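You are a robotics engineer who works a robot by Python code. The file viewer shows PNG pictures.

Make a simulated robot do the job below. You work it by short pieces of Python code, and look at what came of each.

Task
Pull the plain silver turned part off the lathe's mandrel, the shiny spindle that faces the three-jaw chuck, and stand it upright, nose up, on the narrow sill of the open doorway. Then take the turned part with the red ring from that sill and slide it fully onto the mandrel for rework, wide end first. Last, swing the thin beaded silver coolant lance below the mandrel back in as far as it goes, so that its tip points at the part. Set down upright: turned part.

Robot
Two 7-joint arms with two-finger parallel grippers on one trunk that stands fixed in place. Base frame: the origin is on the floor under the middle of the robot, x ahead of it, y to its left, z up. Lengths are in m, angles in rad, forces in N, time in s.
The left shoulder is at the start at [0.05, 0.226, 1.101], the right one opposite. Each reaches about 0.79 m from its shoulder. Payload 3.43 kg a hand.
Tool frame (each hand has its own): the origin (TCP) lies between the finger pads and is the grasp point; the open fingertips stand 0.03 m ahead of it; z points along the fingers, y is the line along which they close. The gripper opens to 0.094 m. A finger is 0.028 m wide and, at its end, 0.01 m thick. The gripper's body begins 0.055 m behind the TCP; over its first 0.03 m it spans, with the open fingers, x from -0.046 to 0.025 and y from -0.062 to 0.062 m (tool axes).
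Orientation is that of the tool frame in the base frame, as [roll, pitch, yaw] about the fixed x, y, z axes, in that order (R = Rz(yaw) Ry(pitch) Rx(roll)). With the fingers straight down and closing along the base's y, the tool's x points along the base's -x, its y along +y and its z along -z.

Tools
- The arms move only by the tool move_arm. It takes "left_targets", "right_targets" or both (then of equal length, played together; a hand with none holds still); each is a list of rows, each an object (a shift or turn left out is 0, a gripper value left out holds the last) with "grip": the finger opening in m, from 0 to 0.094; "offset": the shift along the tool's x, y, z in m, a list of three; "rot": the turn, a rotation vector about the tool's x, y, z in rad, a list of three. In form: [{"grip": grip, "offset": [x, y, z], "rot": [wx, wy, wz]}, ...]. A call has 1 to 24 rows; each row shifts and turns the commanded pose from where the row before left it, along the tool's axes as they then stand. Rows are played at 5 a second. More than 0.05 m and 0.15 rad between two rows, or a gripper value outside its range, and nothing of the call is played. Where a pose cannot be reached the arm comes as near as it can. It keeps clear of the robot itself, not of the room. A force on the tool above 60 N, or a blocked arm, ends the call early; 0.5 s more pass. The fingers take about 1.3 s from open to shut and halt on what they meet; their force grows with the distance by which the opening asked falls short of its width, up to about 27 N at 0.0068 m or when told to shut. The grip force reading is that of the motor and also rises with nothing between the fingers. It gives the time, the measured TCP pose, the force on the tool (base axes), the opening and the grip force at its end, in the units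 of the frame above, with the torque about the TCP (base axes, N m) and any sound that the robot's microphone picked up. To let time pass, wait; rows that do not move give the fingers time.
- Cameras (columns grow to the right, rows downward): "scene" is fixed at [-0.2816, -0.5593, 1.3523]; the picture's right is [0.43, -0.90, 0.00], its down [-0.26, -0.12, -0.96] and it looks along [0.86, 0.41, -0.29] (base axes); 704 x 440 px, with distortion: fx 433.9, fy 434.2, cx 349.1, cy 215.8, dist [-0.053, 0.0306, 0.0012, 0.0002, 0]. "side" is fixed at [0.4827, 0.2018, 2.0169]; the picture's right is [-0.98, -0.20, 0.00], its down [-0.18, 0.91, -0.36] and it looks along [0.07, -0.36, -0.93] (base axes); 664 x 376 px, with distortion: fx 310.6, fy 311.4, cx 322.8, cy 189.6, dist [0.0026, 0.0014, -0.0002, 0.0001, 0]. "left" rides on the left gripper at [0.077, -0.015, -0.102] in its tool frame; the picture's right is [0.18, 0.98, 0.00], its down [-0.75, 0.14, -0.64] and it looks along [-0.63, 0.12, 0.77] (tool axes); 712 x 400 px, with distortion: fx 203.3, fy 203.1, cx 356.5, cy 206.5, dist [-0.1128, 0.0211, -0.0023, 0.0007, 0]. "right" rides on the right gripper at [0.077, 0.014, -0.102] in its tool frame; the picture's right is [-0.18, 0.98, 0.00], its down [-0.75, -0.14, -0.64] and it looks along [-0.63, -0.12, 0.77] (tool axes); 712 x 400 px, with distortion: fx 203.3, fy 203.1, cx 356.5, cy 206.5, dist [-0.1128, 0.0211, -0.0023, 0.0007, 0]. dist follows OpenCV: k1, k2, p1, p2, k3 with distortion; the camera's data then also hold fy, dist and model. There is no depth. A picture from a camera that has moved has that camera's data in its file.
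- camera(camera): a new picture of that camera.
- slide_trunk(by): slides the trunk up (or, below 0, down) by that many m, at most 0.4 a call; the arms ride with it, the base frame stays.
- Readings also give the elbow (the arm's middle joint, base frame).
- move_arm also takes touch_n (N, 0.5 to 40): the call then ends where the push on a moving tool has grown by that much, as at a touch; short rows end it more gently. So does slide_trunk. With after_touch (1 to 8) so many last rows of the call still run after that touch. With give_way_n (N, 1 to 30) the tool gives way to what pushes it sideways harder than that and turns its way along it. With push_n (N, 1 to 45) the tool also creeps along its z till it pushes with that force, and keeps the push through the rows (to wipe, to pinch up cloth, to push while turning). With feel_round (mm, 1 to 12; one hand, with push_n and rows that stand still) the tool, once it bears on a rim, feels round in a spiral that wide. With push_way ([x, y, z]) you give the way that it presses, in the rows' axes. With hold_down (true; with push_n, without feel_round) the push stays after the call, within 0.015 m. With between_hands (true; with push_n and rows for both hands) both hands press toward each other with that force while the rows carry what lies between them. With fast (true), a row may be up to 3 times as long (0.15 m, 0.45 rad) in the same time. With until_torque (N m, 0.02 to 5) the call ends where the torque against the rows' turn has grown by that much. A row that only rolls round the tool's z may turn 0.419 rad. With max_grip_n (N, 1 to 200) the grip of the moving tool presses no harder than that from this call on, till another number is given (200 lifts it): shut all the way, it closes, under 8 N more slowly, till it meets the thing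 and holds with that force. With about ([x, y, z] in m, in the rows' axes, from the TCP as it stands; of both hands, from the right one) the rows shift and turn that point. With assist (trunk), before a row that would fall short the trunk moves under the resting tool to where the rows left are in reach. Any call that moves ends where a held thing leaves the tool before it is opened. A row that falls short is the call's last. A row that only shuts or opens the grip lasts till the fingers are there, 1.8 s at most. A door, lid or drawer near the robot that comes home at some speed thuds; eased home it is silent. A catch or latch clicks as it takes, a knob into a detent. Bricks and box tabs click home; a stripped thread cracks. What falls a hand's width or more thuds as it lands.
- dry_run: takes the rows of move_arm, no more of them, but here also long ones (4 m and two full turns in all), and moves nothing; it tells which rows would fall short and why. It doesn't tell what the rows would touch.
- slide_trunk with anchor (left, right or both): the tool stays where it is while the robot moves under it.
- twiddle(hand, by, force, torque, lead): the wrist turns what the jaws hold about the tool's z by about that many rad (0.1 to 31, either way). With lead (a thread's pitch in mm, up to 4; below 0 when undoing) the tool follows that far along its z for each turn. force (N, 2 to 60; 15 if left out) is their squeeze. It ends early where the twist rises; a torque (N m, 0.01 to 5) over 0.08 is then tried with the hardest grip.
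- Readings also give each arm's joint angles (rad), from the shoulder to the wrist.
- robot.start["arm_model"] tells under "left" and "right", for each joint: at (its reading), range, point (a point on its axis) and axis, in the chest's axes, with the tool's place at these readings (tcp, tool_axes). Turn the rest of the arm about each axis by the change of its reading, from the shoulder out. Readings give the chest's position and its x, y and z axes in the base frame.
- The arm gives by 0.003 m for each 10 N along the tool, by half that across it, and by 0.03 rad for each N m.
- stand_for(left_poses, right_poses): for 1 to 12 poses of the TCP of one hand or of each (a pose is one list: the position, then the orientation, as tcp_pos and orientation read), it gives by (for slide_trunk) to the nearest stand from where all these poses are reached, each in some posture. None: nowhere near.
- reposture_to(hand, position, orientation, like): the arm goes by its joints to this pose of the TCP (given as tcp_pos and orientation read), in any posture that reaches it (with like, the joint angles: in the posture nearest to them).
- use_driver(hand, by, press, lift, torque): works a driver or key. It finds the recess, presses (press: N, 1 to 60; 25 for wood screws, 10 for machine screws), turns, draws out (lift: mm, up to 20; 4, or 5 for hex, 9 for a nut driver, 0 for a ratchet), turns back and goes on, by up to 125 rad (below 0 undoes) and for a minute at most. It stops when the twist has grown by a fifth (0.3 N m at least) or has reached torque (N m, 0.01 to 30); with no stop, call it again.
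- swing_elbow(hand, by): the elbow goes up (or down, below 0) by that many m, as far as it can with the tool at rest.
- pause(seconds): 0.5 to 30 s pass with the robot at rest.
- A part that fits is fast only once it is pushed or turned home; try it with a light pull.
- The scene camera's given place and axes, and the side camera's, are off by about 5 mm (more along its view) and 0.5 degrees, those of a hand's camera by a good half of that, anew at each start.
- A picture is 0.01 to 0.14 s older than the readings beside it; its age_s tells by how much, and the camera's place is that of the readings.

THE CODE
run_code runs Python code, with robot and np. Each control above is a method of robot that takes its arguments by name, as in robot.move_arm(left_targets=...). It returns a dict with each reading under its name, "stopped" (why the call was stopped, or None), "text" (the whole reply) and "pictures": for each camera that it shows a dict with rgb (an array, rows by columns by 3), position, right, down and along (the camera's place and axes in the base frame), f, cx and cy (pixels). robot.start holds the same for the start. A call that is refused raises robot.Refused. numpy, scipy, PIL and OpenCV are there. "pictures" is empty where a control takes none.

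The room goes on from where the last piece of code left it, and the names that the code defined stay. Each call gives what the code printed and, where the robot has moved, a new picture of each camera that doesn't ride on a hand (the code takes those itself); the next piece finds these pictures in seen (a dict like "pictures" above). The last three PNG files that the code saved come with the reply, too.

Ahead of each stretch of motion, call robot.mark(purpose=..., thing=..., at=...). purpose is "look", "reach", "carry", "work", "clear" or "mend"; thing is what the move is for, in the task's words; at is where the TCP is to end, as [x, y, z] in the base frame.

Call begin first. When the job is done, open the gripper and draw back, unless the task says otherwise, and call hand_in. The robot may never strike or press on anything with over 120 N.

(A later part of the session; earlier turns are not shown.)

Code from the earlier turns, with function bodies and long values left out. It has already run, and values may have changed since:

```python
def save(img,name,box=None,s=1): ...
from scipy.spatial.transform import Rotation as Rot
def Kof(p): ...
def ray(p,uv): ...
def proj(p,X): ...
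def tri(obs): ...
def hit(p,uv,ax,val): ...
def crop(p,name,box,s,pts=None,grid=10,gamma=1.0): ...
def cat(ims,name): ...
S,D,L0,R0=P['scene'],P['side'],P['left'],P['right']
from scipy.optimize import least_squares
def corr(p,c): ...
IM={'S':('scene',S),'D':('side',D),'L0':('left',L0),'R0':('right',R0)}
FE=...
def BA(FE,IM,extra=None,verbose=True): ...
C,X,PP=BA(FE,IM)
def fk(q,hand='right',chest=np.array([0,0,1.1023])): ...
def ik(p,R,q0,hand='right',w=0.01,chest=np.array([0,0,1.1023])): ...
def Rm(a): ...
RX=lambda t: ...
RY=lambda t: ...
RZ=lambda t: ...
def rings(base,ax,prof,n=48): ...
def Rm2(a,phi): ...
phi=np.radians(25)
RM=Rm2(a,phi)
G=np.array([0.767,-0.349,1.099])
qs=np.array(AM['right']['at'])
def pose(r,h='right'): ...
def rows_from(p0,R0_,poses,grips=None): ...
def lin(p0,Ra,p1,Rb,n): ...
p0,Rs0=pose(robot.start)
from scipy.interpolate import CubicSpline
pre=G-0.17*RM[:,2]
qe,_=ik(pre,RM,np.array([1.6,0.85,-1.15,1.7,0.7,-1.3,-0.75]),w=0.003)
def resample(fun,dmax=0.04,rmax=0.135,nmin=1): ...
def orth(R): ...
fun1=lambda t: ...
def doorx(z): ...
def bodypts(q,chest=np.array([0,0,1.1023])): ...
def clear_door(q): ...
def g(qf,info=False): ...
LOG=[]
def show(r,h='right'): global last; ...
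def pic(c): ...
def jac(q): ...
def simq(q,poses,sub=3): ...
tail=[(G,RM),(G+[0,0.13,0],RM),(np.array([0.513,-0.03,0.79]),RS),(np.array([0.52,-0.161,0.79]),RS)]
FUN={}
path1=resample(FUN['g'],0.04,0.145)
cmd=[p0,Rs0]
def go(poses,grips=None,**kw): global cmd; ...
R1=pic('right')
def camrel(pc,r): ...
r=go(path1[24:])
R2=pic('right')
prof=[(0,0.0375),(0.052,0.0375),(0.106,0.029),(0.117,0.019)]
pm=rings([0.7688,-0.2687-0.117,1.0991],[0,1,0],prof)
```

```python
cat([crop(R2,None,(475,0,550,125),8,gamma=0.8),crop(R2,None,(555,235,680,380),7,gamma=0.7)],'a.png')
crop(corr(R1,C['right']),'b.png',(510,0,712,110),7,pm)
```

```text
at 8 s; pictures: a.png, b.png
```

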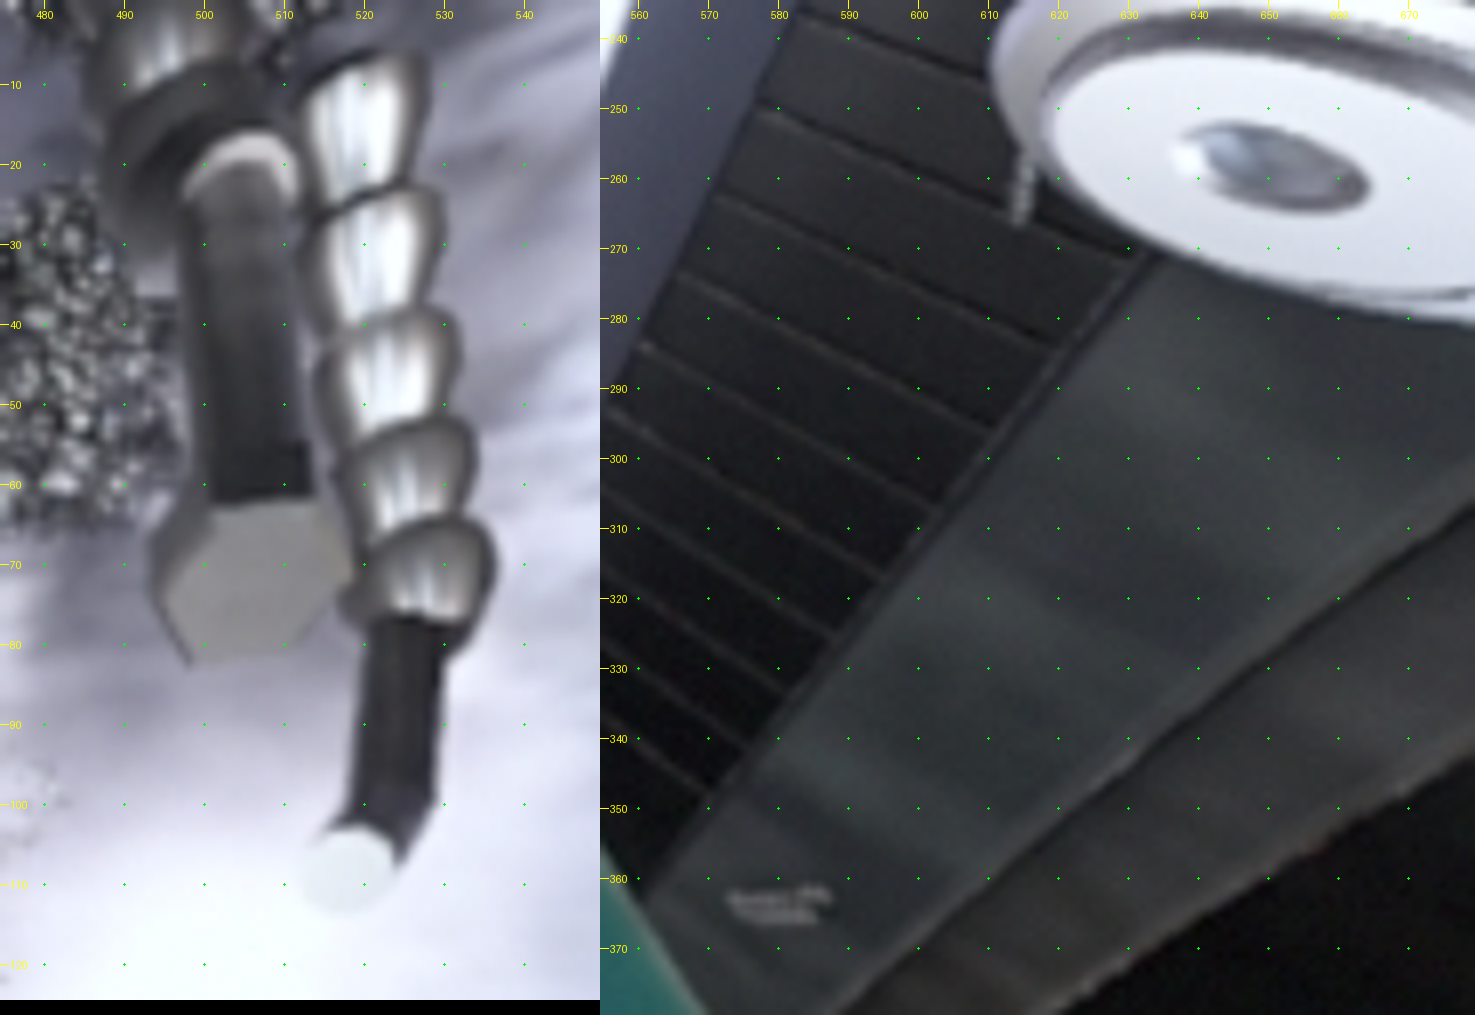

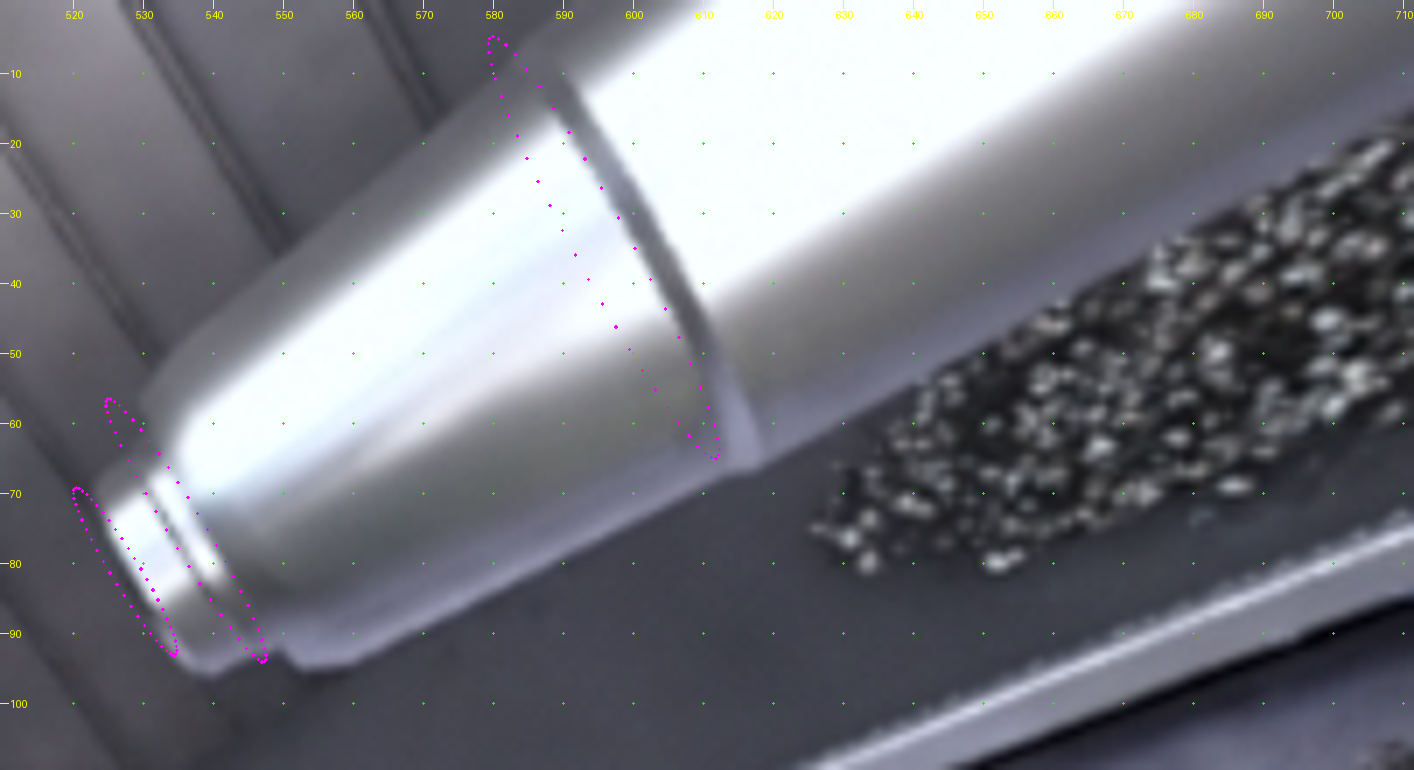

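```python
IM['R1']=('right',R1);IM['R2']=('right',R2)
FE['tipA']['R2']=(506.5,72);FE['tipB']['R2']=(518,108);FE['rednose']['R2']=(650.3,258.4);FE['chip2']['R2']=(580,363.7)
FE['mnose']={'S':(421.5,190),'D':(267,143.2),'R1':(529,82.7),'R2':(366,174.5)}
C,X,PP=BA(FE,IM)
zs=X['rednose'][2]-0.117
for nm,i,uvs in [('near S','S',[(250,332),(300,346),(400,375)]),('far S','S',[(260,324.3),(320,339.7),(370,354)]),
  ('far D','D',[(332.3,197),(322.5,244),(318.5,265),(307.3,320.5)]),('far R2','R2',[(631,272),(610,297),(588,326),(569.5,348.5)]),('near R2','R2',[(678,301),(650,324),(620,350),(590,377)])]:
    print(nm,[hit(PP[i],uv,2,zs)[:2] for uv in uvs])
pm=rings(X['mnose']-[0,0.117,0],[0,1,0],prof)
crop(PP['R2'],'b.png',(280,40,440,190),7,pm)
```

```text
scene [-0.0021  0.0042  0.0003  0.0003  0.0018 -0.0015]
side [-0.0054 -0.0009 -0.0018  0.0001  0.0018  0.0004]
left [ 0.0029  0.0003  0.0022  0.0006 -0.0023 -0.0002]
right [-0.0055  0.0033  0.0024 -0.0013  0.0009  0.0022]
rednose [ 0.5236 -0.1608  0.8629] sd [0.0014 0.0015 0.0022] {'S': [0.3, 0.2], 'D': [0.2, 0.1], 'L0': [0.1, 0.2], 'R0': [-0.1, 0.0], 'R2': [-0.0, 0.2]}
chip1 [ 0.5136 -0.3292  0.7501] sd [0.0022 0.0017 0.0032] {'S': [-0.1, 0.1], 'D': [-0.0, -0.2], 'L0': [0.0, 0.0], 'R0': [-0.0, 0.1]}
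chip2 [0.5091 0.2267 0.7494] sd [0.0016 0.0028 0.0036] {'D': [-0.0, -0.0], 'L0': [0.1, 0.2], 'R0': [0.2, 0.2], 'R2': [0.2, -0.1]}
lroot [ 0.6812 -0.5896  0.9616] sd [0.0029 0.0022 0.0028] {'S': [-0.0, 0.0], 'D': [0.1, 0.0], 'L0': [-0.0, 0.1]}
tipA [ 0.611  -0.3714  1.0432] sd [0.002  0.0014 0.0021] {'S': [-0.5, 0.1], 'D': [-0.2, -0.3], 'L0': [-0.0, -0.5], 'R2': [-0.1, -0.1]}
tipB [ 0.6218 -0.3423  1.0051] sd [0.0019 0.0014 0.0021] {'S': [0.1, -0.1], 'D': [-0.1, -0.2], 'L0': [0.1, -0.4], 'R2': [-0.0, 0.0]}
knob [ 0.348  -0.3924  0.6113] sd [0.0024 0.0033 0.0079] {'D': [0.1, 0.1], 'L0': [0.0, 0.1], 'R0': [-0.1, 0.1]}
Ldoor1 [0.4603 0.4    0.7817] sd [0.0039 0.008  0.0089] {'L0': [0.1, -0.2], 'R0': [-0.1, 0.2]}
Ldoor2 [0.4516 0.393  0.6725] sd [0.0039 0.0081 0.0107] {'L0': [0.0, -0.0], 'R0': [-0.0, 0.0]}
Rdoor1 [ 0.463  -0.4798  0.7801] sd [0.0033 0.0041 0.0067] {'L0': [-0.0, 0.0], 'R0': [0.0, -0.0]}
Rdoor2 [ 0.4555 -0.4779  0.6675] sd [0.0035 0.0045 0.0086] {'L0': [-0.1, 0.1], 'R0': [0.0, -0.1]}
floor1 [ 0.4115 -0.1308  0.0088] sd [0.0048 0.0036 0.0274] {'L0': [-0.2, 0.3], 'R0': [0.1, -0.3]}
floor2 [ 0.367  -0.4015  0.0368] sd [0.0033 0.0053 0.0201] {'L0': [-0.1, -0.3], 'R0': [0.1, 0.1], 'D': [-0.2, 0.1]}
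mnose [ 0.7703 -0.2685  1.0963] sd [0.0027 0.0015 0.0016] {'S': [0.3, -0.3], 'D': [0.1, 0.5], 'R1': [-0.0, -0.0], 'R2': [0.1, -0.1]}
near S [array([0.4903, 0.0856]), array([ 0.4924, -0.063 ]), array([ 0.4909, -0.3188])]
far S [array([0.5324, 0.0851]), array([ 0.5374, -0.0936]), array([ 0.535 , -0.2293])]
far D [array([ 0.5333, -0.2513]), array([ 0.534 , -0.0425]), array([0.5328, 0.0433]), array([0.5322, 0.2519])]
far R2 [array([ 0.534 , -0.0541]), array([0.5348, 0.0141]), array([0.5339, 0.1111]), array([0.5345, 0.2101])]
near R2 [array([ 0.4924, -0.0355]), array([0.4911, 0.0285]), array([0.49  , 0.1207]), array([0.4889, 0.2491])]
at 8 s; pictures: b.png
```

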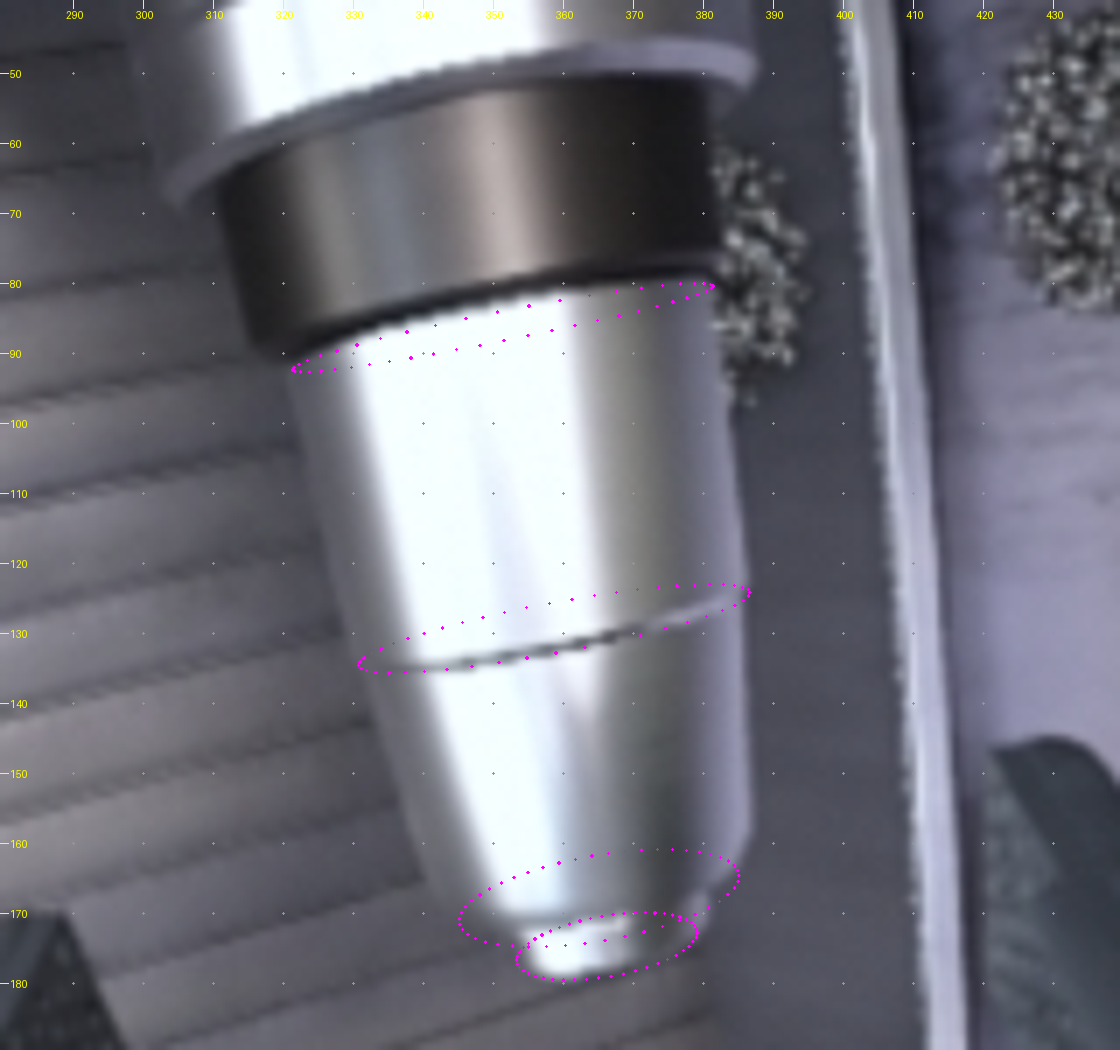

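```python
CAM_T=np.array([0.077,0.0145,-0.102])
def tcp_from_cam(pc,R): return pc['position']-R@CAM_T
errs=[tcp_from_cam(R0,Rs0)-p0,np.zeros(3),tcp_from_cam(R1,path1[23][1])-path1[23][0],pose(LOG[0])[0]-path1[23][0],tcp_from_cam(R2,RM)-pre,pose(LOG[1])[0]-pre]
print(np.array(errs),np.mean(errs,0))
cmd[0]=cmd[0]+np.mean(errs,0)
rad=RY(phi)@np.array([1.,0,0])
G=np.array([0.7703,-0.3515,1.0968])-0.003*rad
robot.mark(purpose='reach',thing='plain silver turned part',at=G.tolist())
pa=[(cmd[0]+(G-cmd[0])*s,RM) for s in (0.12,0.3,0.5,0.68,0.82,0.92,0.98,1)]
r=go(pa)
R3=pic('right')
crop(corr(R3,C['right']),'a.png',(180,0,540,300),4,pm,grid=20)
```

```text
[[-0.0011  0.0004 -0.0024]
 [ 0.      0.      0.    ]
 [ 0.0019  0.0003 -0.0026]
 [ 0.0017  0.0013 -0.0015]
 [ 0.0007 -0.0016 -0.0022]
 [-0.0001 -0.0012 -0.0016]] [ 0.0005 -0.0002 -0.0017]
stopped None t 9.5 p [0.767, -0.3523, 1.0974] o [-2.002, -0.09, -1.76] F [0.0, -0.6, -1.3] T [-0.03, 0.03, 0.03] w 0.094 gf 0.0
  q [1.45, 0.501, -0.908, 0.857, 0.536, -0.909, -1.124] elbow [0.3243, -0.3584, 1.0818] chest [-0.0002, -0.0004, 1.1023]
  > right joints allow a turn about the tool's z of: [5.061, -2.094]
  err [-0.0006 -0.0008 -0.0007] [-0.0014  0.0036  0.0008]
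at 9 s; pictures: scene, side, a.png
```

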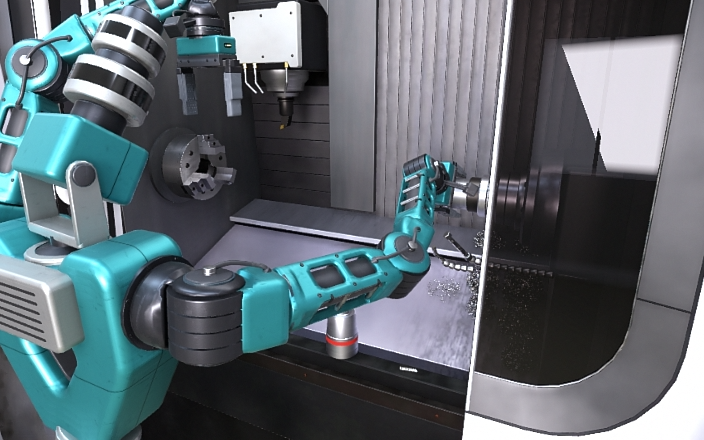

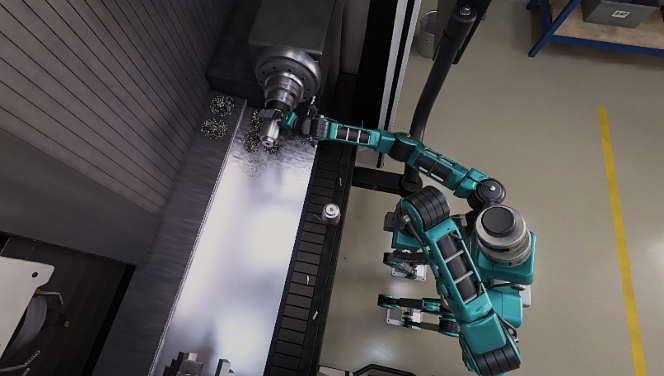

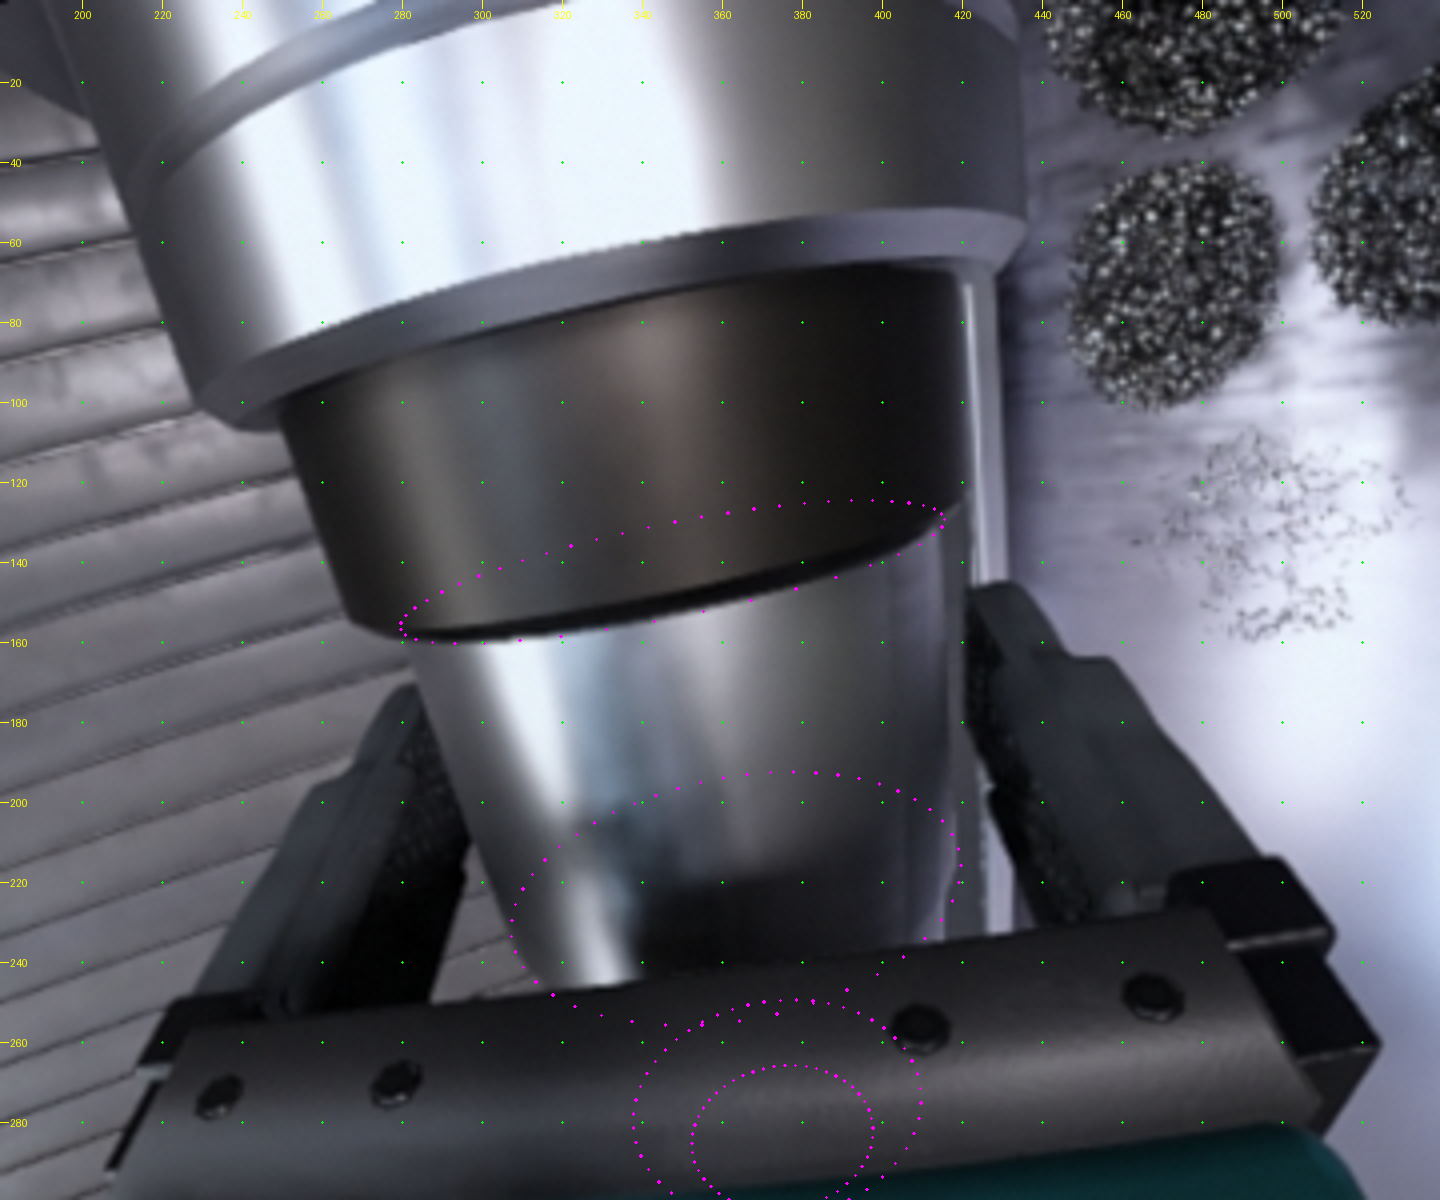

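```python
r=go([(G,RM)],[0.0])
r=robot.pause(seconds=0.5);show(r)
R4=pic('right');r4=r
crop(corr(R4,C['right']),'a.png',(180,0,540,300),4,pm,grid=20,gamma=0.7)
```

```text
stopped None t 10.8 p [0.766, -0.3518, 1.0971] o [-2.001, -0.089, -1.759] F [-1.6, 0.1, -0.8] T [0.03, -0.01, 0.01] w 0.08 gf 27.1
  q [1.45, 0.501, -0.906, 0.859, 0.536, -0.911, -1.124] elbow [0.3243, -0.3607, 1.0816] chest [-0.0001, -0.0005, 1.1023]
  > right joints allow a turn about the tool's z of: [5.061, -2.094]
  err [-0.0016 -0.0003 -0.001 ] [-0.0006  0.0024  0.0019]
stopped None t 11.3 p [0.766, -0.3518, 1.0972] o [-2.001, -0.089, -1.759] F [-1.4, 1.3, -0.6] T [-0.01, -0.02, 0.01] w 0.08 gf 26.9
  q [1.45, 0.501, -0.906, 0.859, 0.536, -0.911, -1.124] elbow [0.3243, -0.3607, 1.0816] chest [-0.0001, -0.0005, 1.1023]
at 11 s; pictures: scene, side, a.png
```

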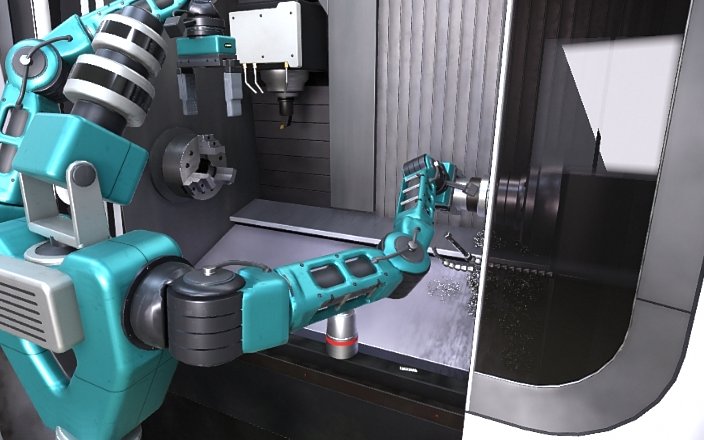

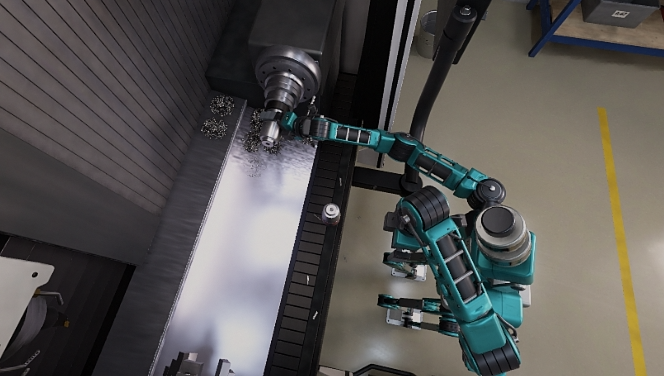

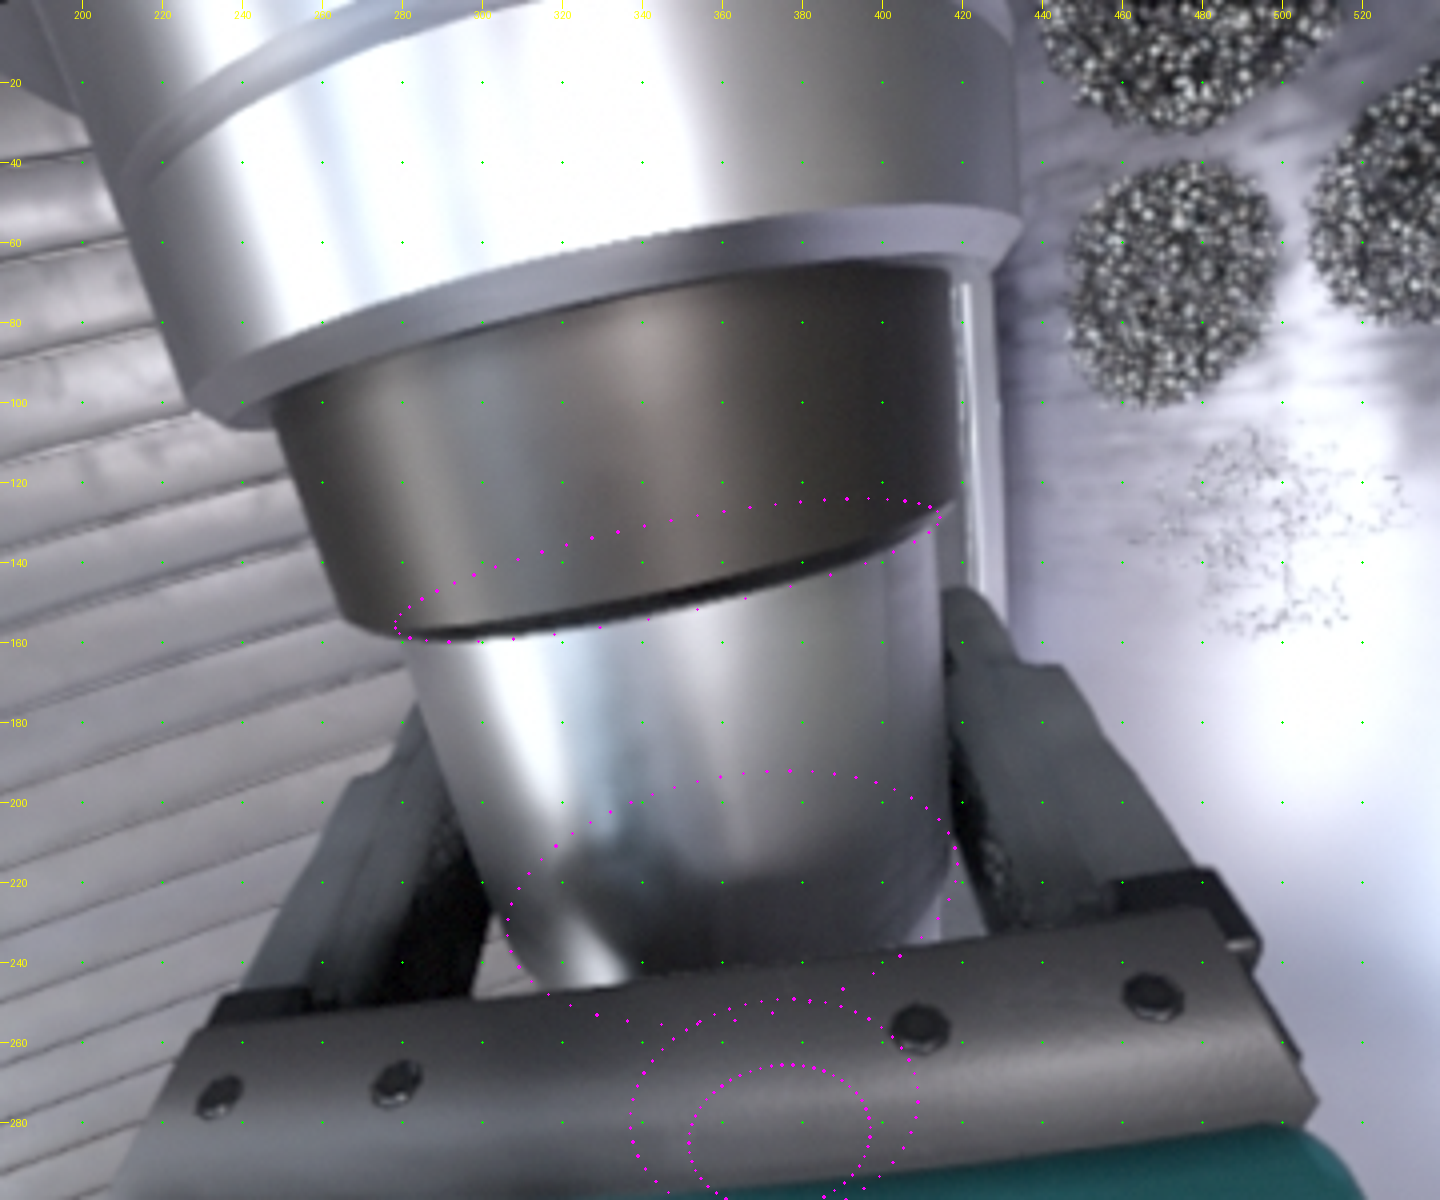

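```python
robot.mark(purpose='work',thing='plain silver turned part',at=(G+[0,0.03,0]).tolist())
r=go([(G+[0,d,0],RM) for d in (0.003,0.007,0.012,0.018,0.024,0.03)],touch_n=25)
R5=pic('right')
crop(corr(R5,C['right']),'a.png',(180,0,540,300),4,pm+[0,0.03,0],grid=20,gamma=0.7)
```

```text
stopped None t 13.1 p [0.767, -0.3234, 1.0983] o [-1.998, -0.095, -1.761] F [-1.4, -3.4, 0.8] T [-0.09, 0.03, 0.1] w 0.08 gf 26.4
  q [1.447, 0.463, -0.92, 0.887, 0.48, -0.948, -1.056] elbow [0.3245, -0.3461, 1.0796] chest [-0.0002, -0.0009, 1.1023]
  > right joints allow a turn about the tool's z of: [5.061, -2.269]
  err [-0.0006 -0.0019  0.0002] [-0.007   0.0006  0.0002]
at 13 s; pictures: scene, side, a.png
```

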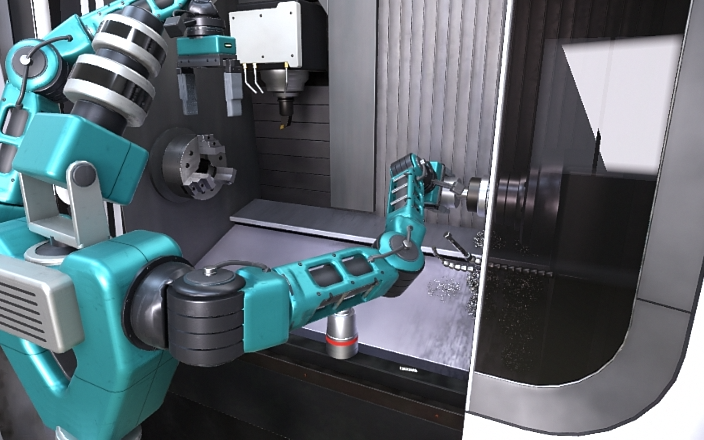

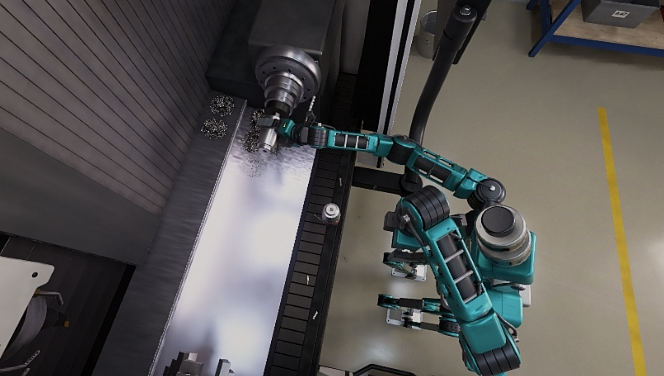

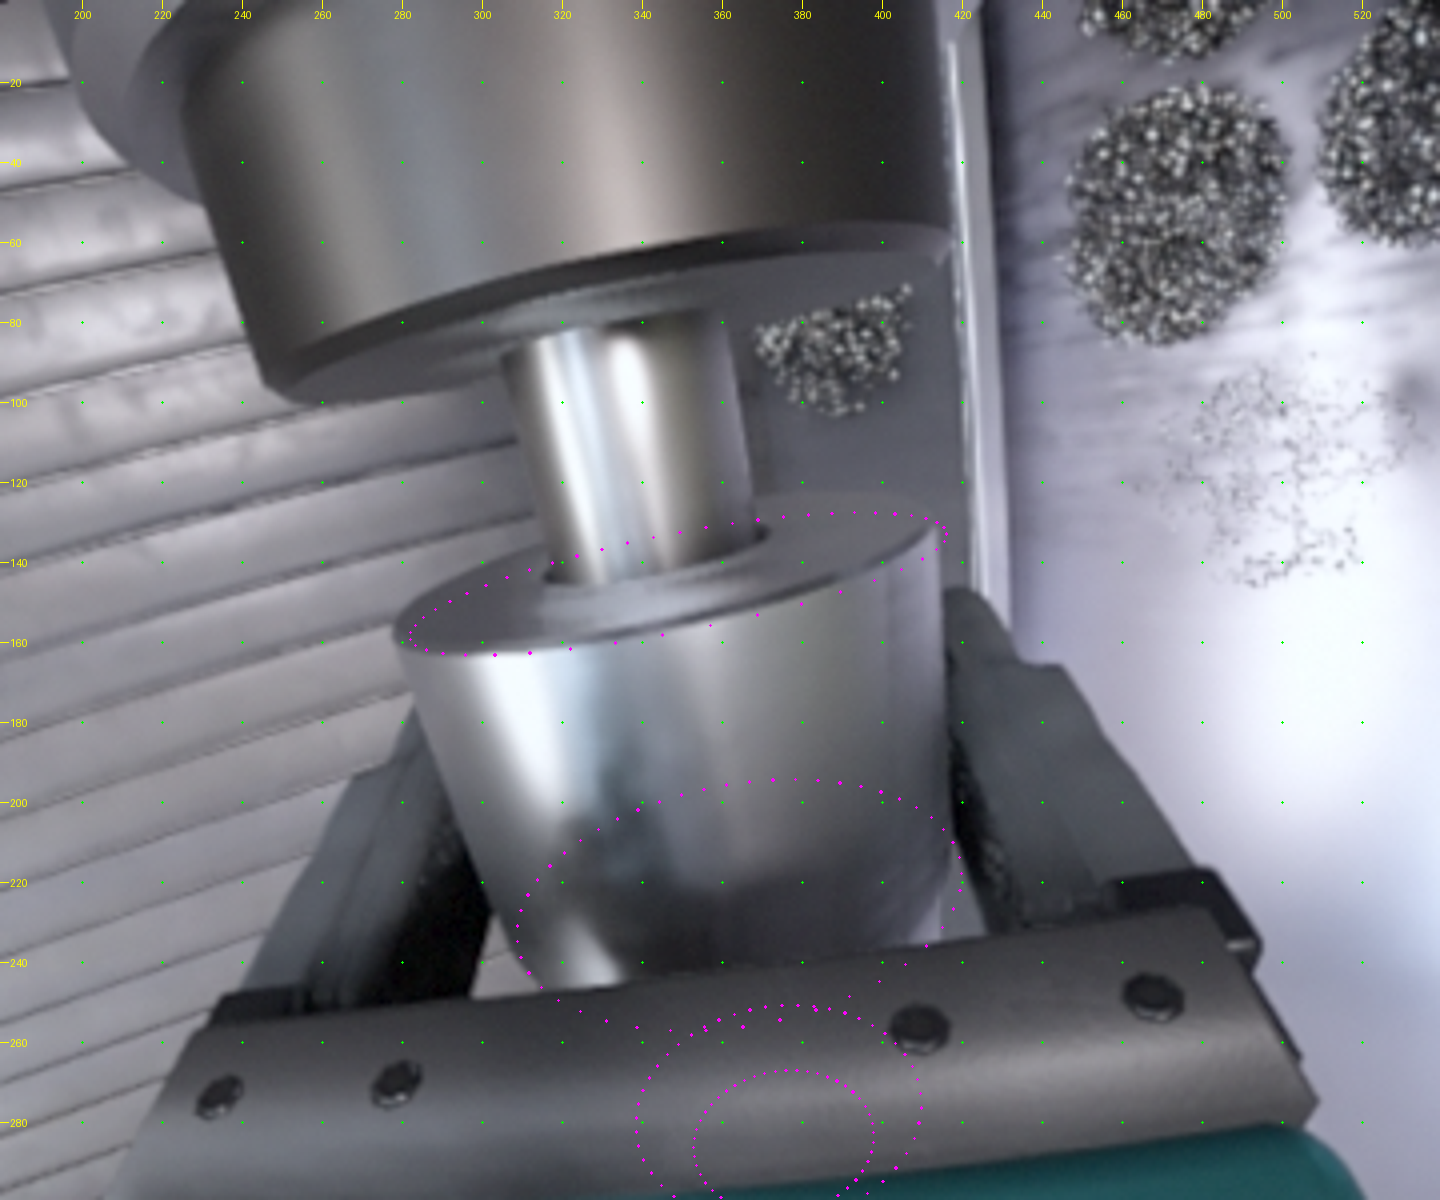

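```python
G1=G+[-0.0003,0,0.001]
robot.mark(purpose='work',thing='plain silver turned part',at=(G1+[0,0.08,0]).tolist())
r=go([(G1+[0,d,0],RM) for d in (0.036,0.044,0.053,0.062,0.071,0.08)])
R6=pic('right')
crop(corr(R6,C['right']),'a.png',(180,0,540,300),4,pm+[0,0.08,0],grid=20,gamma=0.7)
```

```text
stopped None t 14.7 p [0.7677, -0.2715, 1.0947] o [-2.0, -0.095, -1.761] F [-0.4, -0.2, -5.6] T [-0.19, 0.04, -0.04] w 0.0799 gf 27.0
  q [1.445, 0.382, -0.942, 0.916, 0.401, -1.012, -0.956] elbow [0.3398, -0.3262, 1.0766] chest [0.0011, -0.0011, 1.1023]
  > right joints allow a turn about the tool's z of: [4.887, -2.269]
  err [ 0.0004 -0.     -0.0044] [-0.0067  0.0026 -0.    ]
at 15 s; pictures: scene, side, a.png
```

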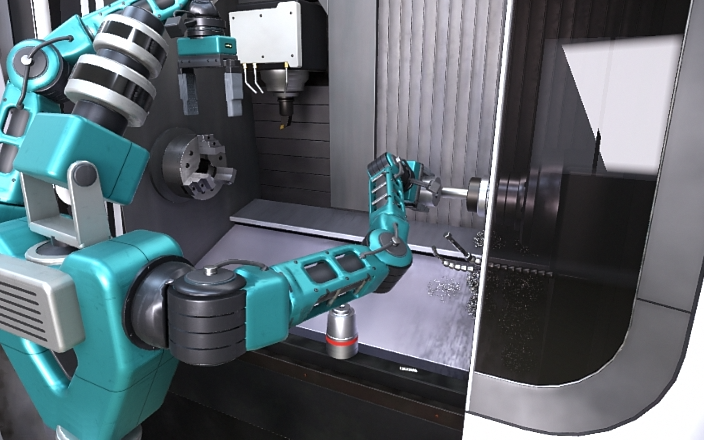

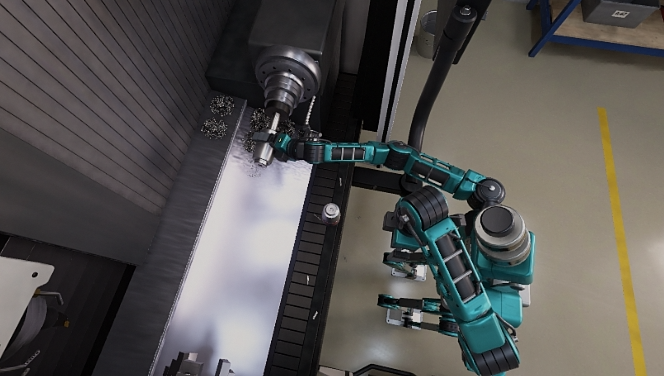

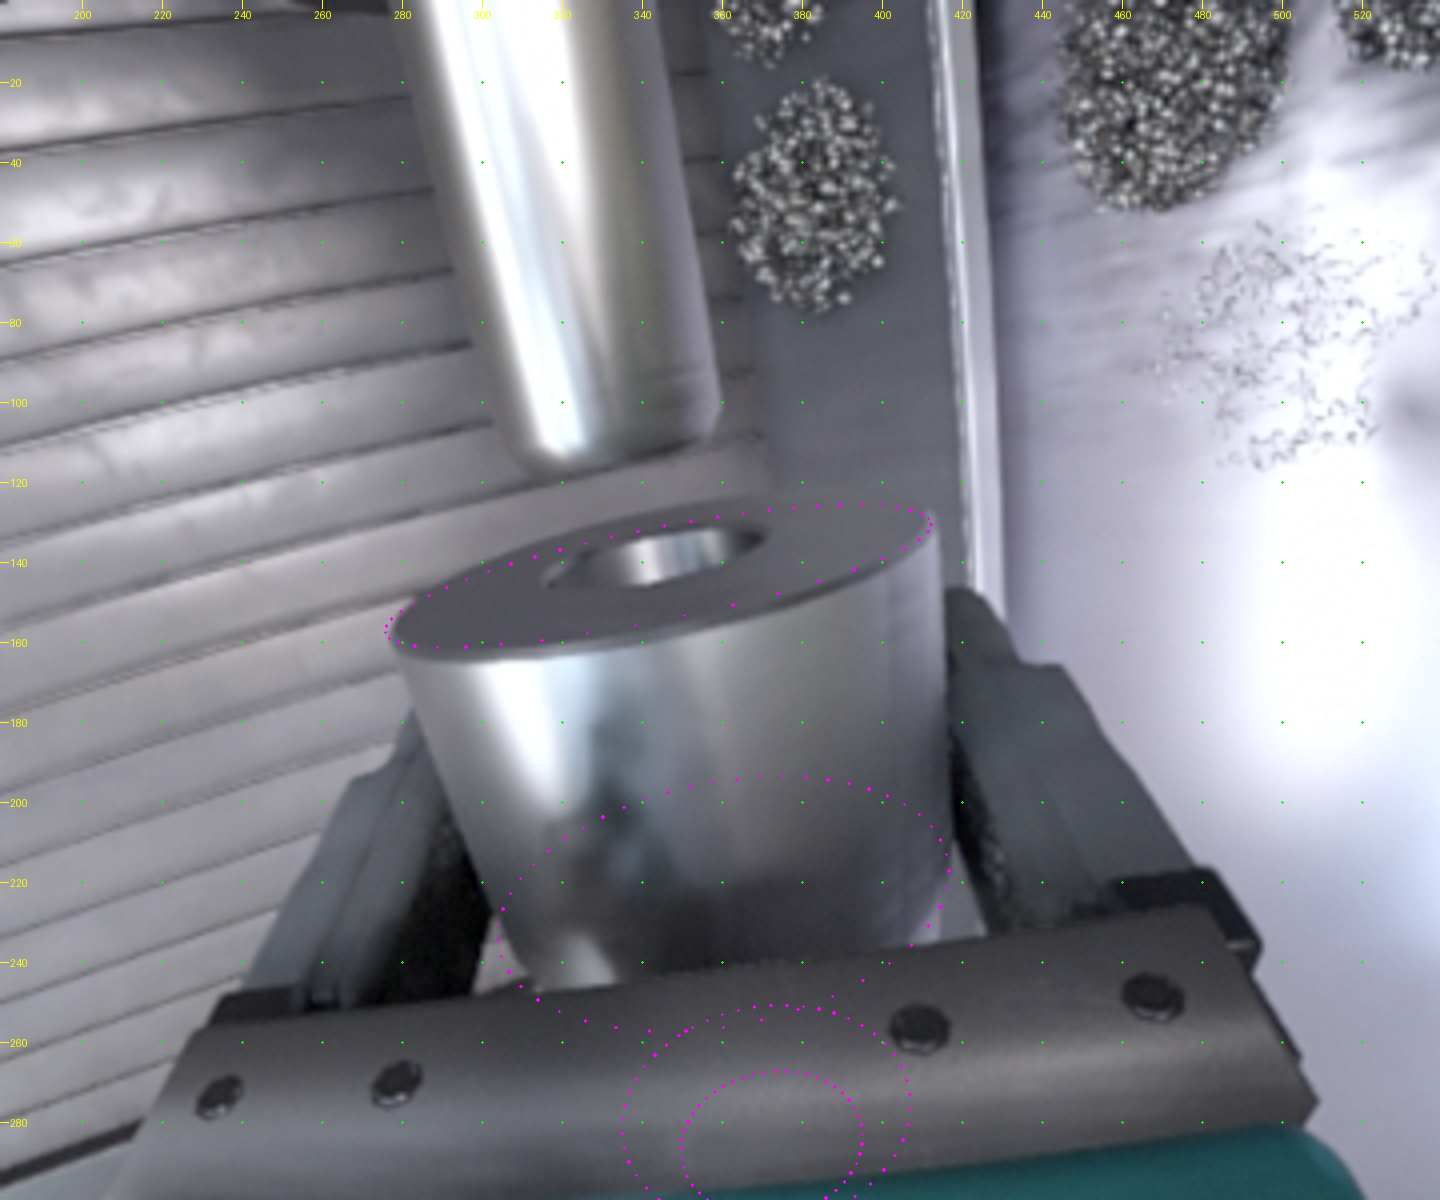

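```python
from scipy.ndimage import map_coordinates,gaussian_filter
al=np.array([-0.6315,-0.1183,0.7663]);al/=np.linalg.norm(al);ri=np.array([-0.1841,0.9829,0]);ri-=al*(ri@al);ri/=np.linalg.norm(ri)
def tcam(pc):
    q=dict(pc);q.update(position=np.array([0.077,0.0145,-0.102]),along=al,right=ri,down=np.cross(al,ri));return corr(q,C['right'])
def contour(pc,base,ax,spec):
    # spec: list of ('side',r,h0,h1,n) or ('ring',r,h,a0,a1,n) ; angle 0 faces the camera
    ax=ax/np.linalg.norm(ax);v=pc['position']-base;v=v-ax*(v@ax);d=np.linalg.norm(v);u=v/d;w=np.cross(ax,u)
    Pp=[];Tt=[]
    for s in spec:
        if s[0]=='side':
            th=np.arccos(s[1]/d)
            for sg in (-1,1):
                for h in np.linspace(s[2],s[3],s[4]): Pp.append(base+ax*h+s[1]*(np.cos(th)*u+sg*np.sin(th)*w));Tt.append(ax)
        else:
            for t in np.radians(np.linspace(s[3],s[4],s[5])): Pp.append(base+ax*s[2]+s[1]*(np.cos(t)*u+np.sin(t)*w));Tt.append(-np.sin(t)*u+np.cos(t)*w)
    Pp=np.array(Pp);uv=proj(pc,Pp);t=proj(pc,Pp+1e-4*np.array(Tt))-uv;t/=np.linalg.norm(t,axis=1)[:,None]
    return Pp,uv,np.stack([-t[:,1],t[:,0]],1)
def edgefit(pc,base,ax,spec,sig=(0.01,0.01,0.01,0.05,0.05),wins=(4,2.5,1.5,1.5)):
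    img=gaussian_filter((np.asarray(pc['rgb'])/255.)**0.8,(0.5,0.5,0))
    ax=np.array(ax,float);e1=np.cross(ax,[0.3,0.5,0.8]);e1/=np.linalg.norm(e1);e2=np.cross(ax,e1)
    un=lambda x:(np.array(base)+x[:3],(ax+e1*x[3]+e2*x[4])/np.linalg.norm(ax+e1*x[3]+e2*x[4]))
    x=np.zeros(5)
    for w in wins:
        _,uv,n=contour(pc,*un(x),spec);ss=np.arange(-w-0.5,w+0.51,0.1);t=np.stack([n[:,1],-n[:,0]],1)
        pr=0
        for k in (-1,0,1):
            Qp=uv[:,None]+k*t[:,None]+ss[None,:,None]*n[:,None]
            pr=pr+np.stack([map_coordinates(img[...,c],[Qp[...,1],Qp[...,0]],order=1,mode='nearest') for c in range(3)],-1)
        gq=np.linalg.norm(pr[:,10:]-pr[:,:-10],axis=2);E=uv+ss[5:-5][gq.argmax(1)][:,None]*n
        def f(x):
            _,u2,n2=contour(pc,*un(x),spec);return np.concatenate([((u2-E)*n2).sum(1)/0.4,x/np.array(sig)])
        s=least_squares(f,x,loss='cauchy',f_scale=1.5,x_scale=[1e-3]*3+[1e-2]*2);x=s.x
    b,a_=un(x);return b,a_,np.median(np.abs(s.fun[:-5]))*0.4,contour(pc,b,a_,spec)[0]
axT=RM.T@np.array([0,1.,0]);baseT0=RM.T@(np.array([0.7703,-0.3855,1.0968])-G)
SP=lambda r=0.0375:[('side',r,0.004,0.046,15),('ring',r,0.0007,-75,75,25),('ring',r-0.0007,0,105,255,15)]
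ims=[]
for nm,pc in (('R5',R5),('R6',R6)):
    b,a_,e,pts=edgefit(tcam(pc),baseT0,axT,SP());print(nm,'base(T)',b,'-> rel base frame',RM@b,RM@a_,e)
bP,aP=b,a_
for rm in (0.014,0.0145,0.015):
    m,am,e,pts2=edgefit(tcam(R6),baseT0-0.08*axT+[0,-0.003,0],axT,[('side',rm,0.018,0.056,25)],sig=(1e-4,0.01,0.01,0.01,0.01));print(rm,RM@m,RM@am,e)
crop(tcam(R6),'a.png',(260,0,440,260),5,np.vstack([pts,pts2]),grid=20,gamma=0.7)
```

```text
R5 base(T) [ 0.0343 -0.0016  0.0086] -> rel base frame [ 0.0018 -0.0354  0.0009] [ 0.0296  0.9995 -0.0137] 0.2063239740742473
R6 base(T) [ 0.0345 -0.0016  0.0077] -> rel base frame [ 0.001  -0.0354  0.0013] [ 0.0475  0.9986 -0.0212] 0.2067125548704679
0.014 [ 0.0165 -0.1168 -0.0034] [ 0.005   0.9999 -0.0089] 0.10674166752402199
0.0145 [ 0.0209 -0.1178 -0.0049] [ 0.0055  1.     -0.0075] 0.10173006850126952
0.015 [ 0.0254 -0.1188 -0.0063] [ 0.004   0.9999 -0.0093] 0.10318539998797999
at 15 s; pictures: a.png
```

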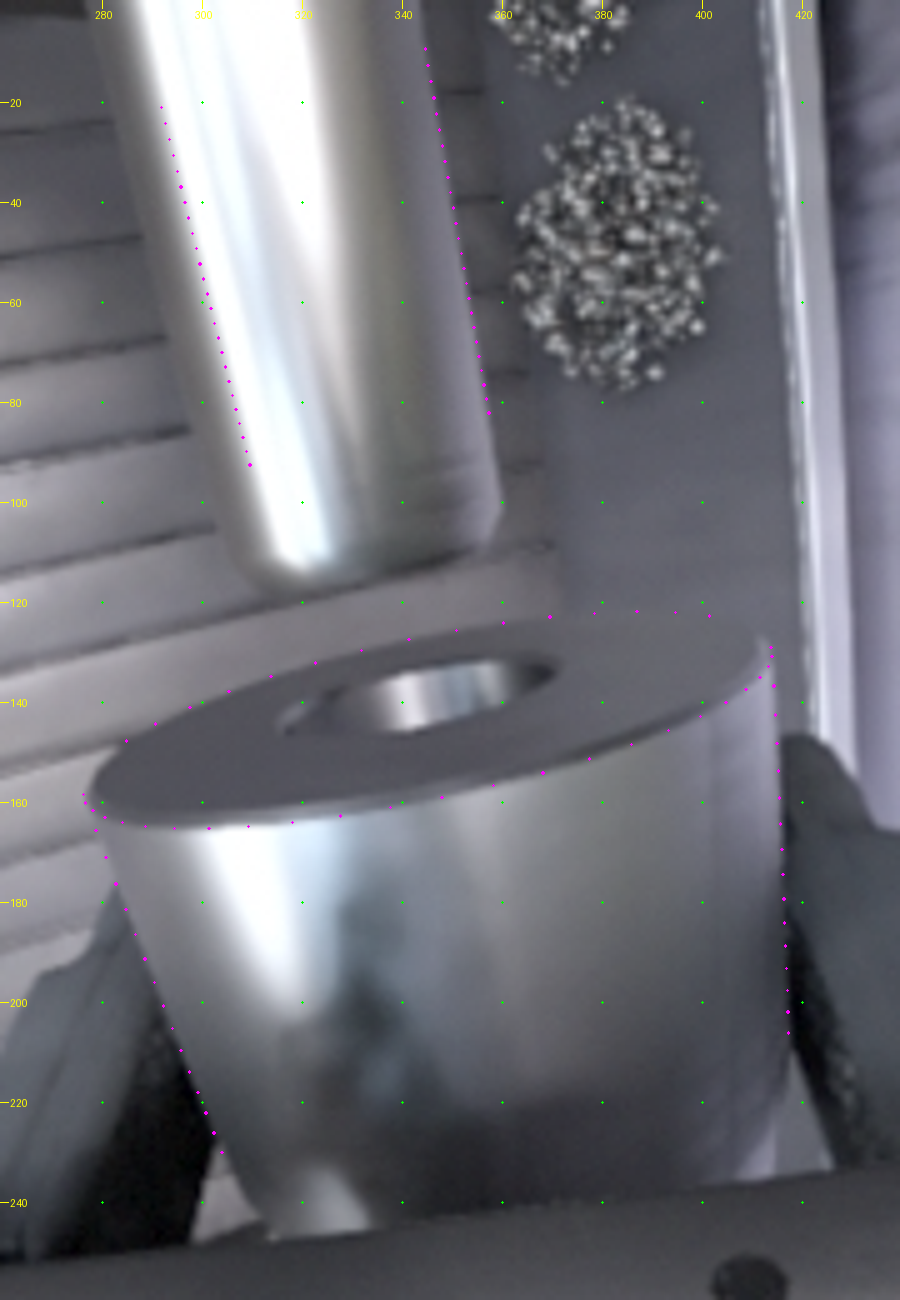

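```python
D6=corr(pic('side'),C['side']);p6,Rr6=pose(last)
pm6=rings(p6+Rr6@bP,Rr6@aP,prof);pm6b=rings(p6+Rr6@baseT0,Rr6@axT,prof)
cat([crop(D6,None,(245,100,300,175),12,pm6),crop(D6,None,(245,100,300,175),12,pm6b)],'a.png')
R6b=pic('right')
for pc in (R5,R6,R6b):
  for r_ in (0.0375,):
    b,a_,e,pts=edgefit(tcam(pc),bP,aP,[('side',r_,0.004,0.046,15),('ring',r_,0.0012,-75,75,25),('ring',r_-0.0012,0,105,255,15)],wins=(2,1.5,1));print(RM@b,RM@a_,e)
cat([crop(R4,None,(270,110,425,260),3,gamma=0.7,grid=20),crop(R5,None,(270,110,425,260),3,gamma=0.7,grid=20),crop(R6b,None,(270,110,425,260),3,gamma=0.7,grid=20)],'b.png')
im=np.asarray(R6b['rgb']).astype(float);q=dict(tcam(R6b));q['rgb']=np.clip((im-35)*4,0,255)
crop(q,'c.png',(265,70,425,180),9,pts)
```

```text
[ 0.002  -0.0356  0.0009] [ 0.0232  0.9997 -0.0116] 0.17534849478152495
[ 0.001  -0.0356  0.0012] [ 0.0413  0.999  -0.0185] 0.19499047334001826
[ 0.001  -0.0356  0.0012] [ 0.0423  0.9989 -0.0194] 0.208511558787617
at 15 s; pictures: a.png, b.png, c.png
```

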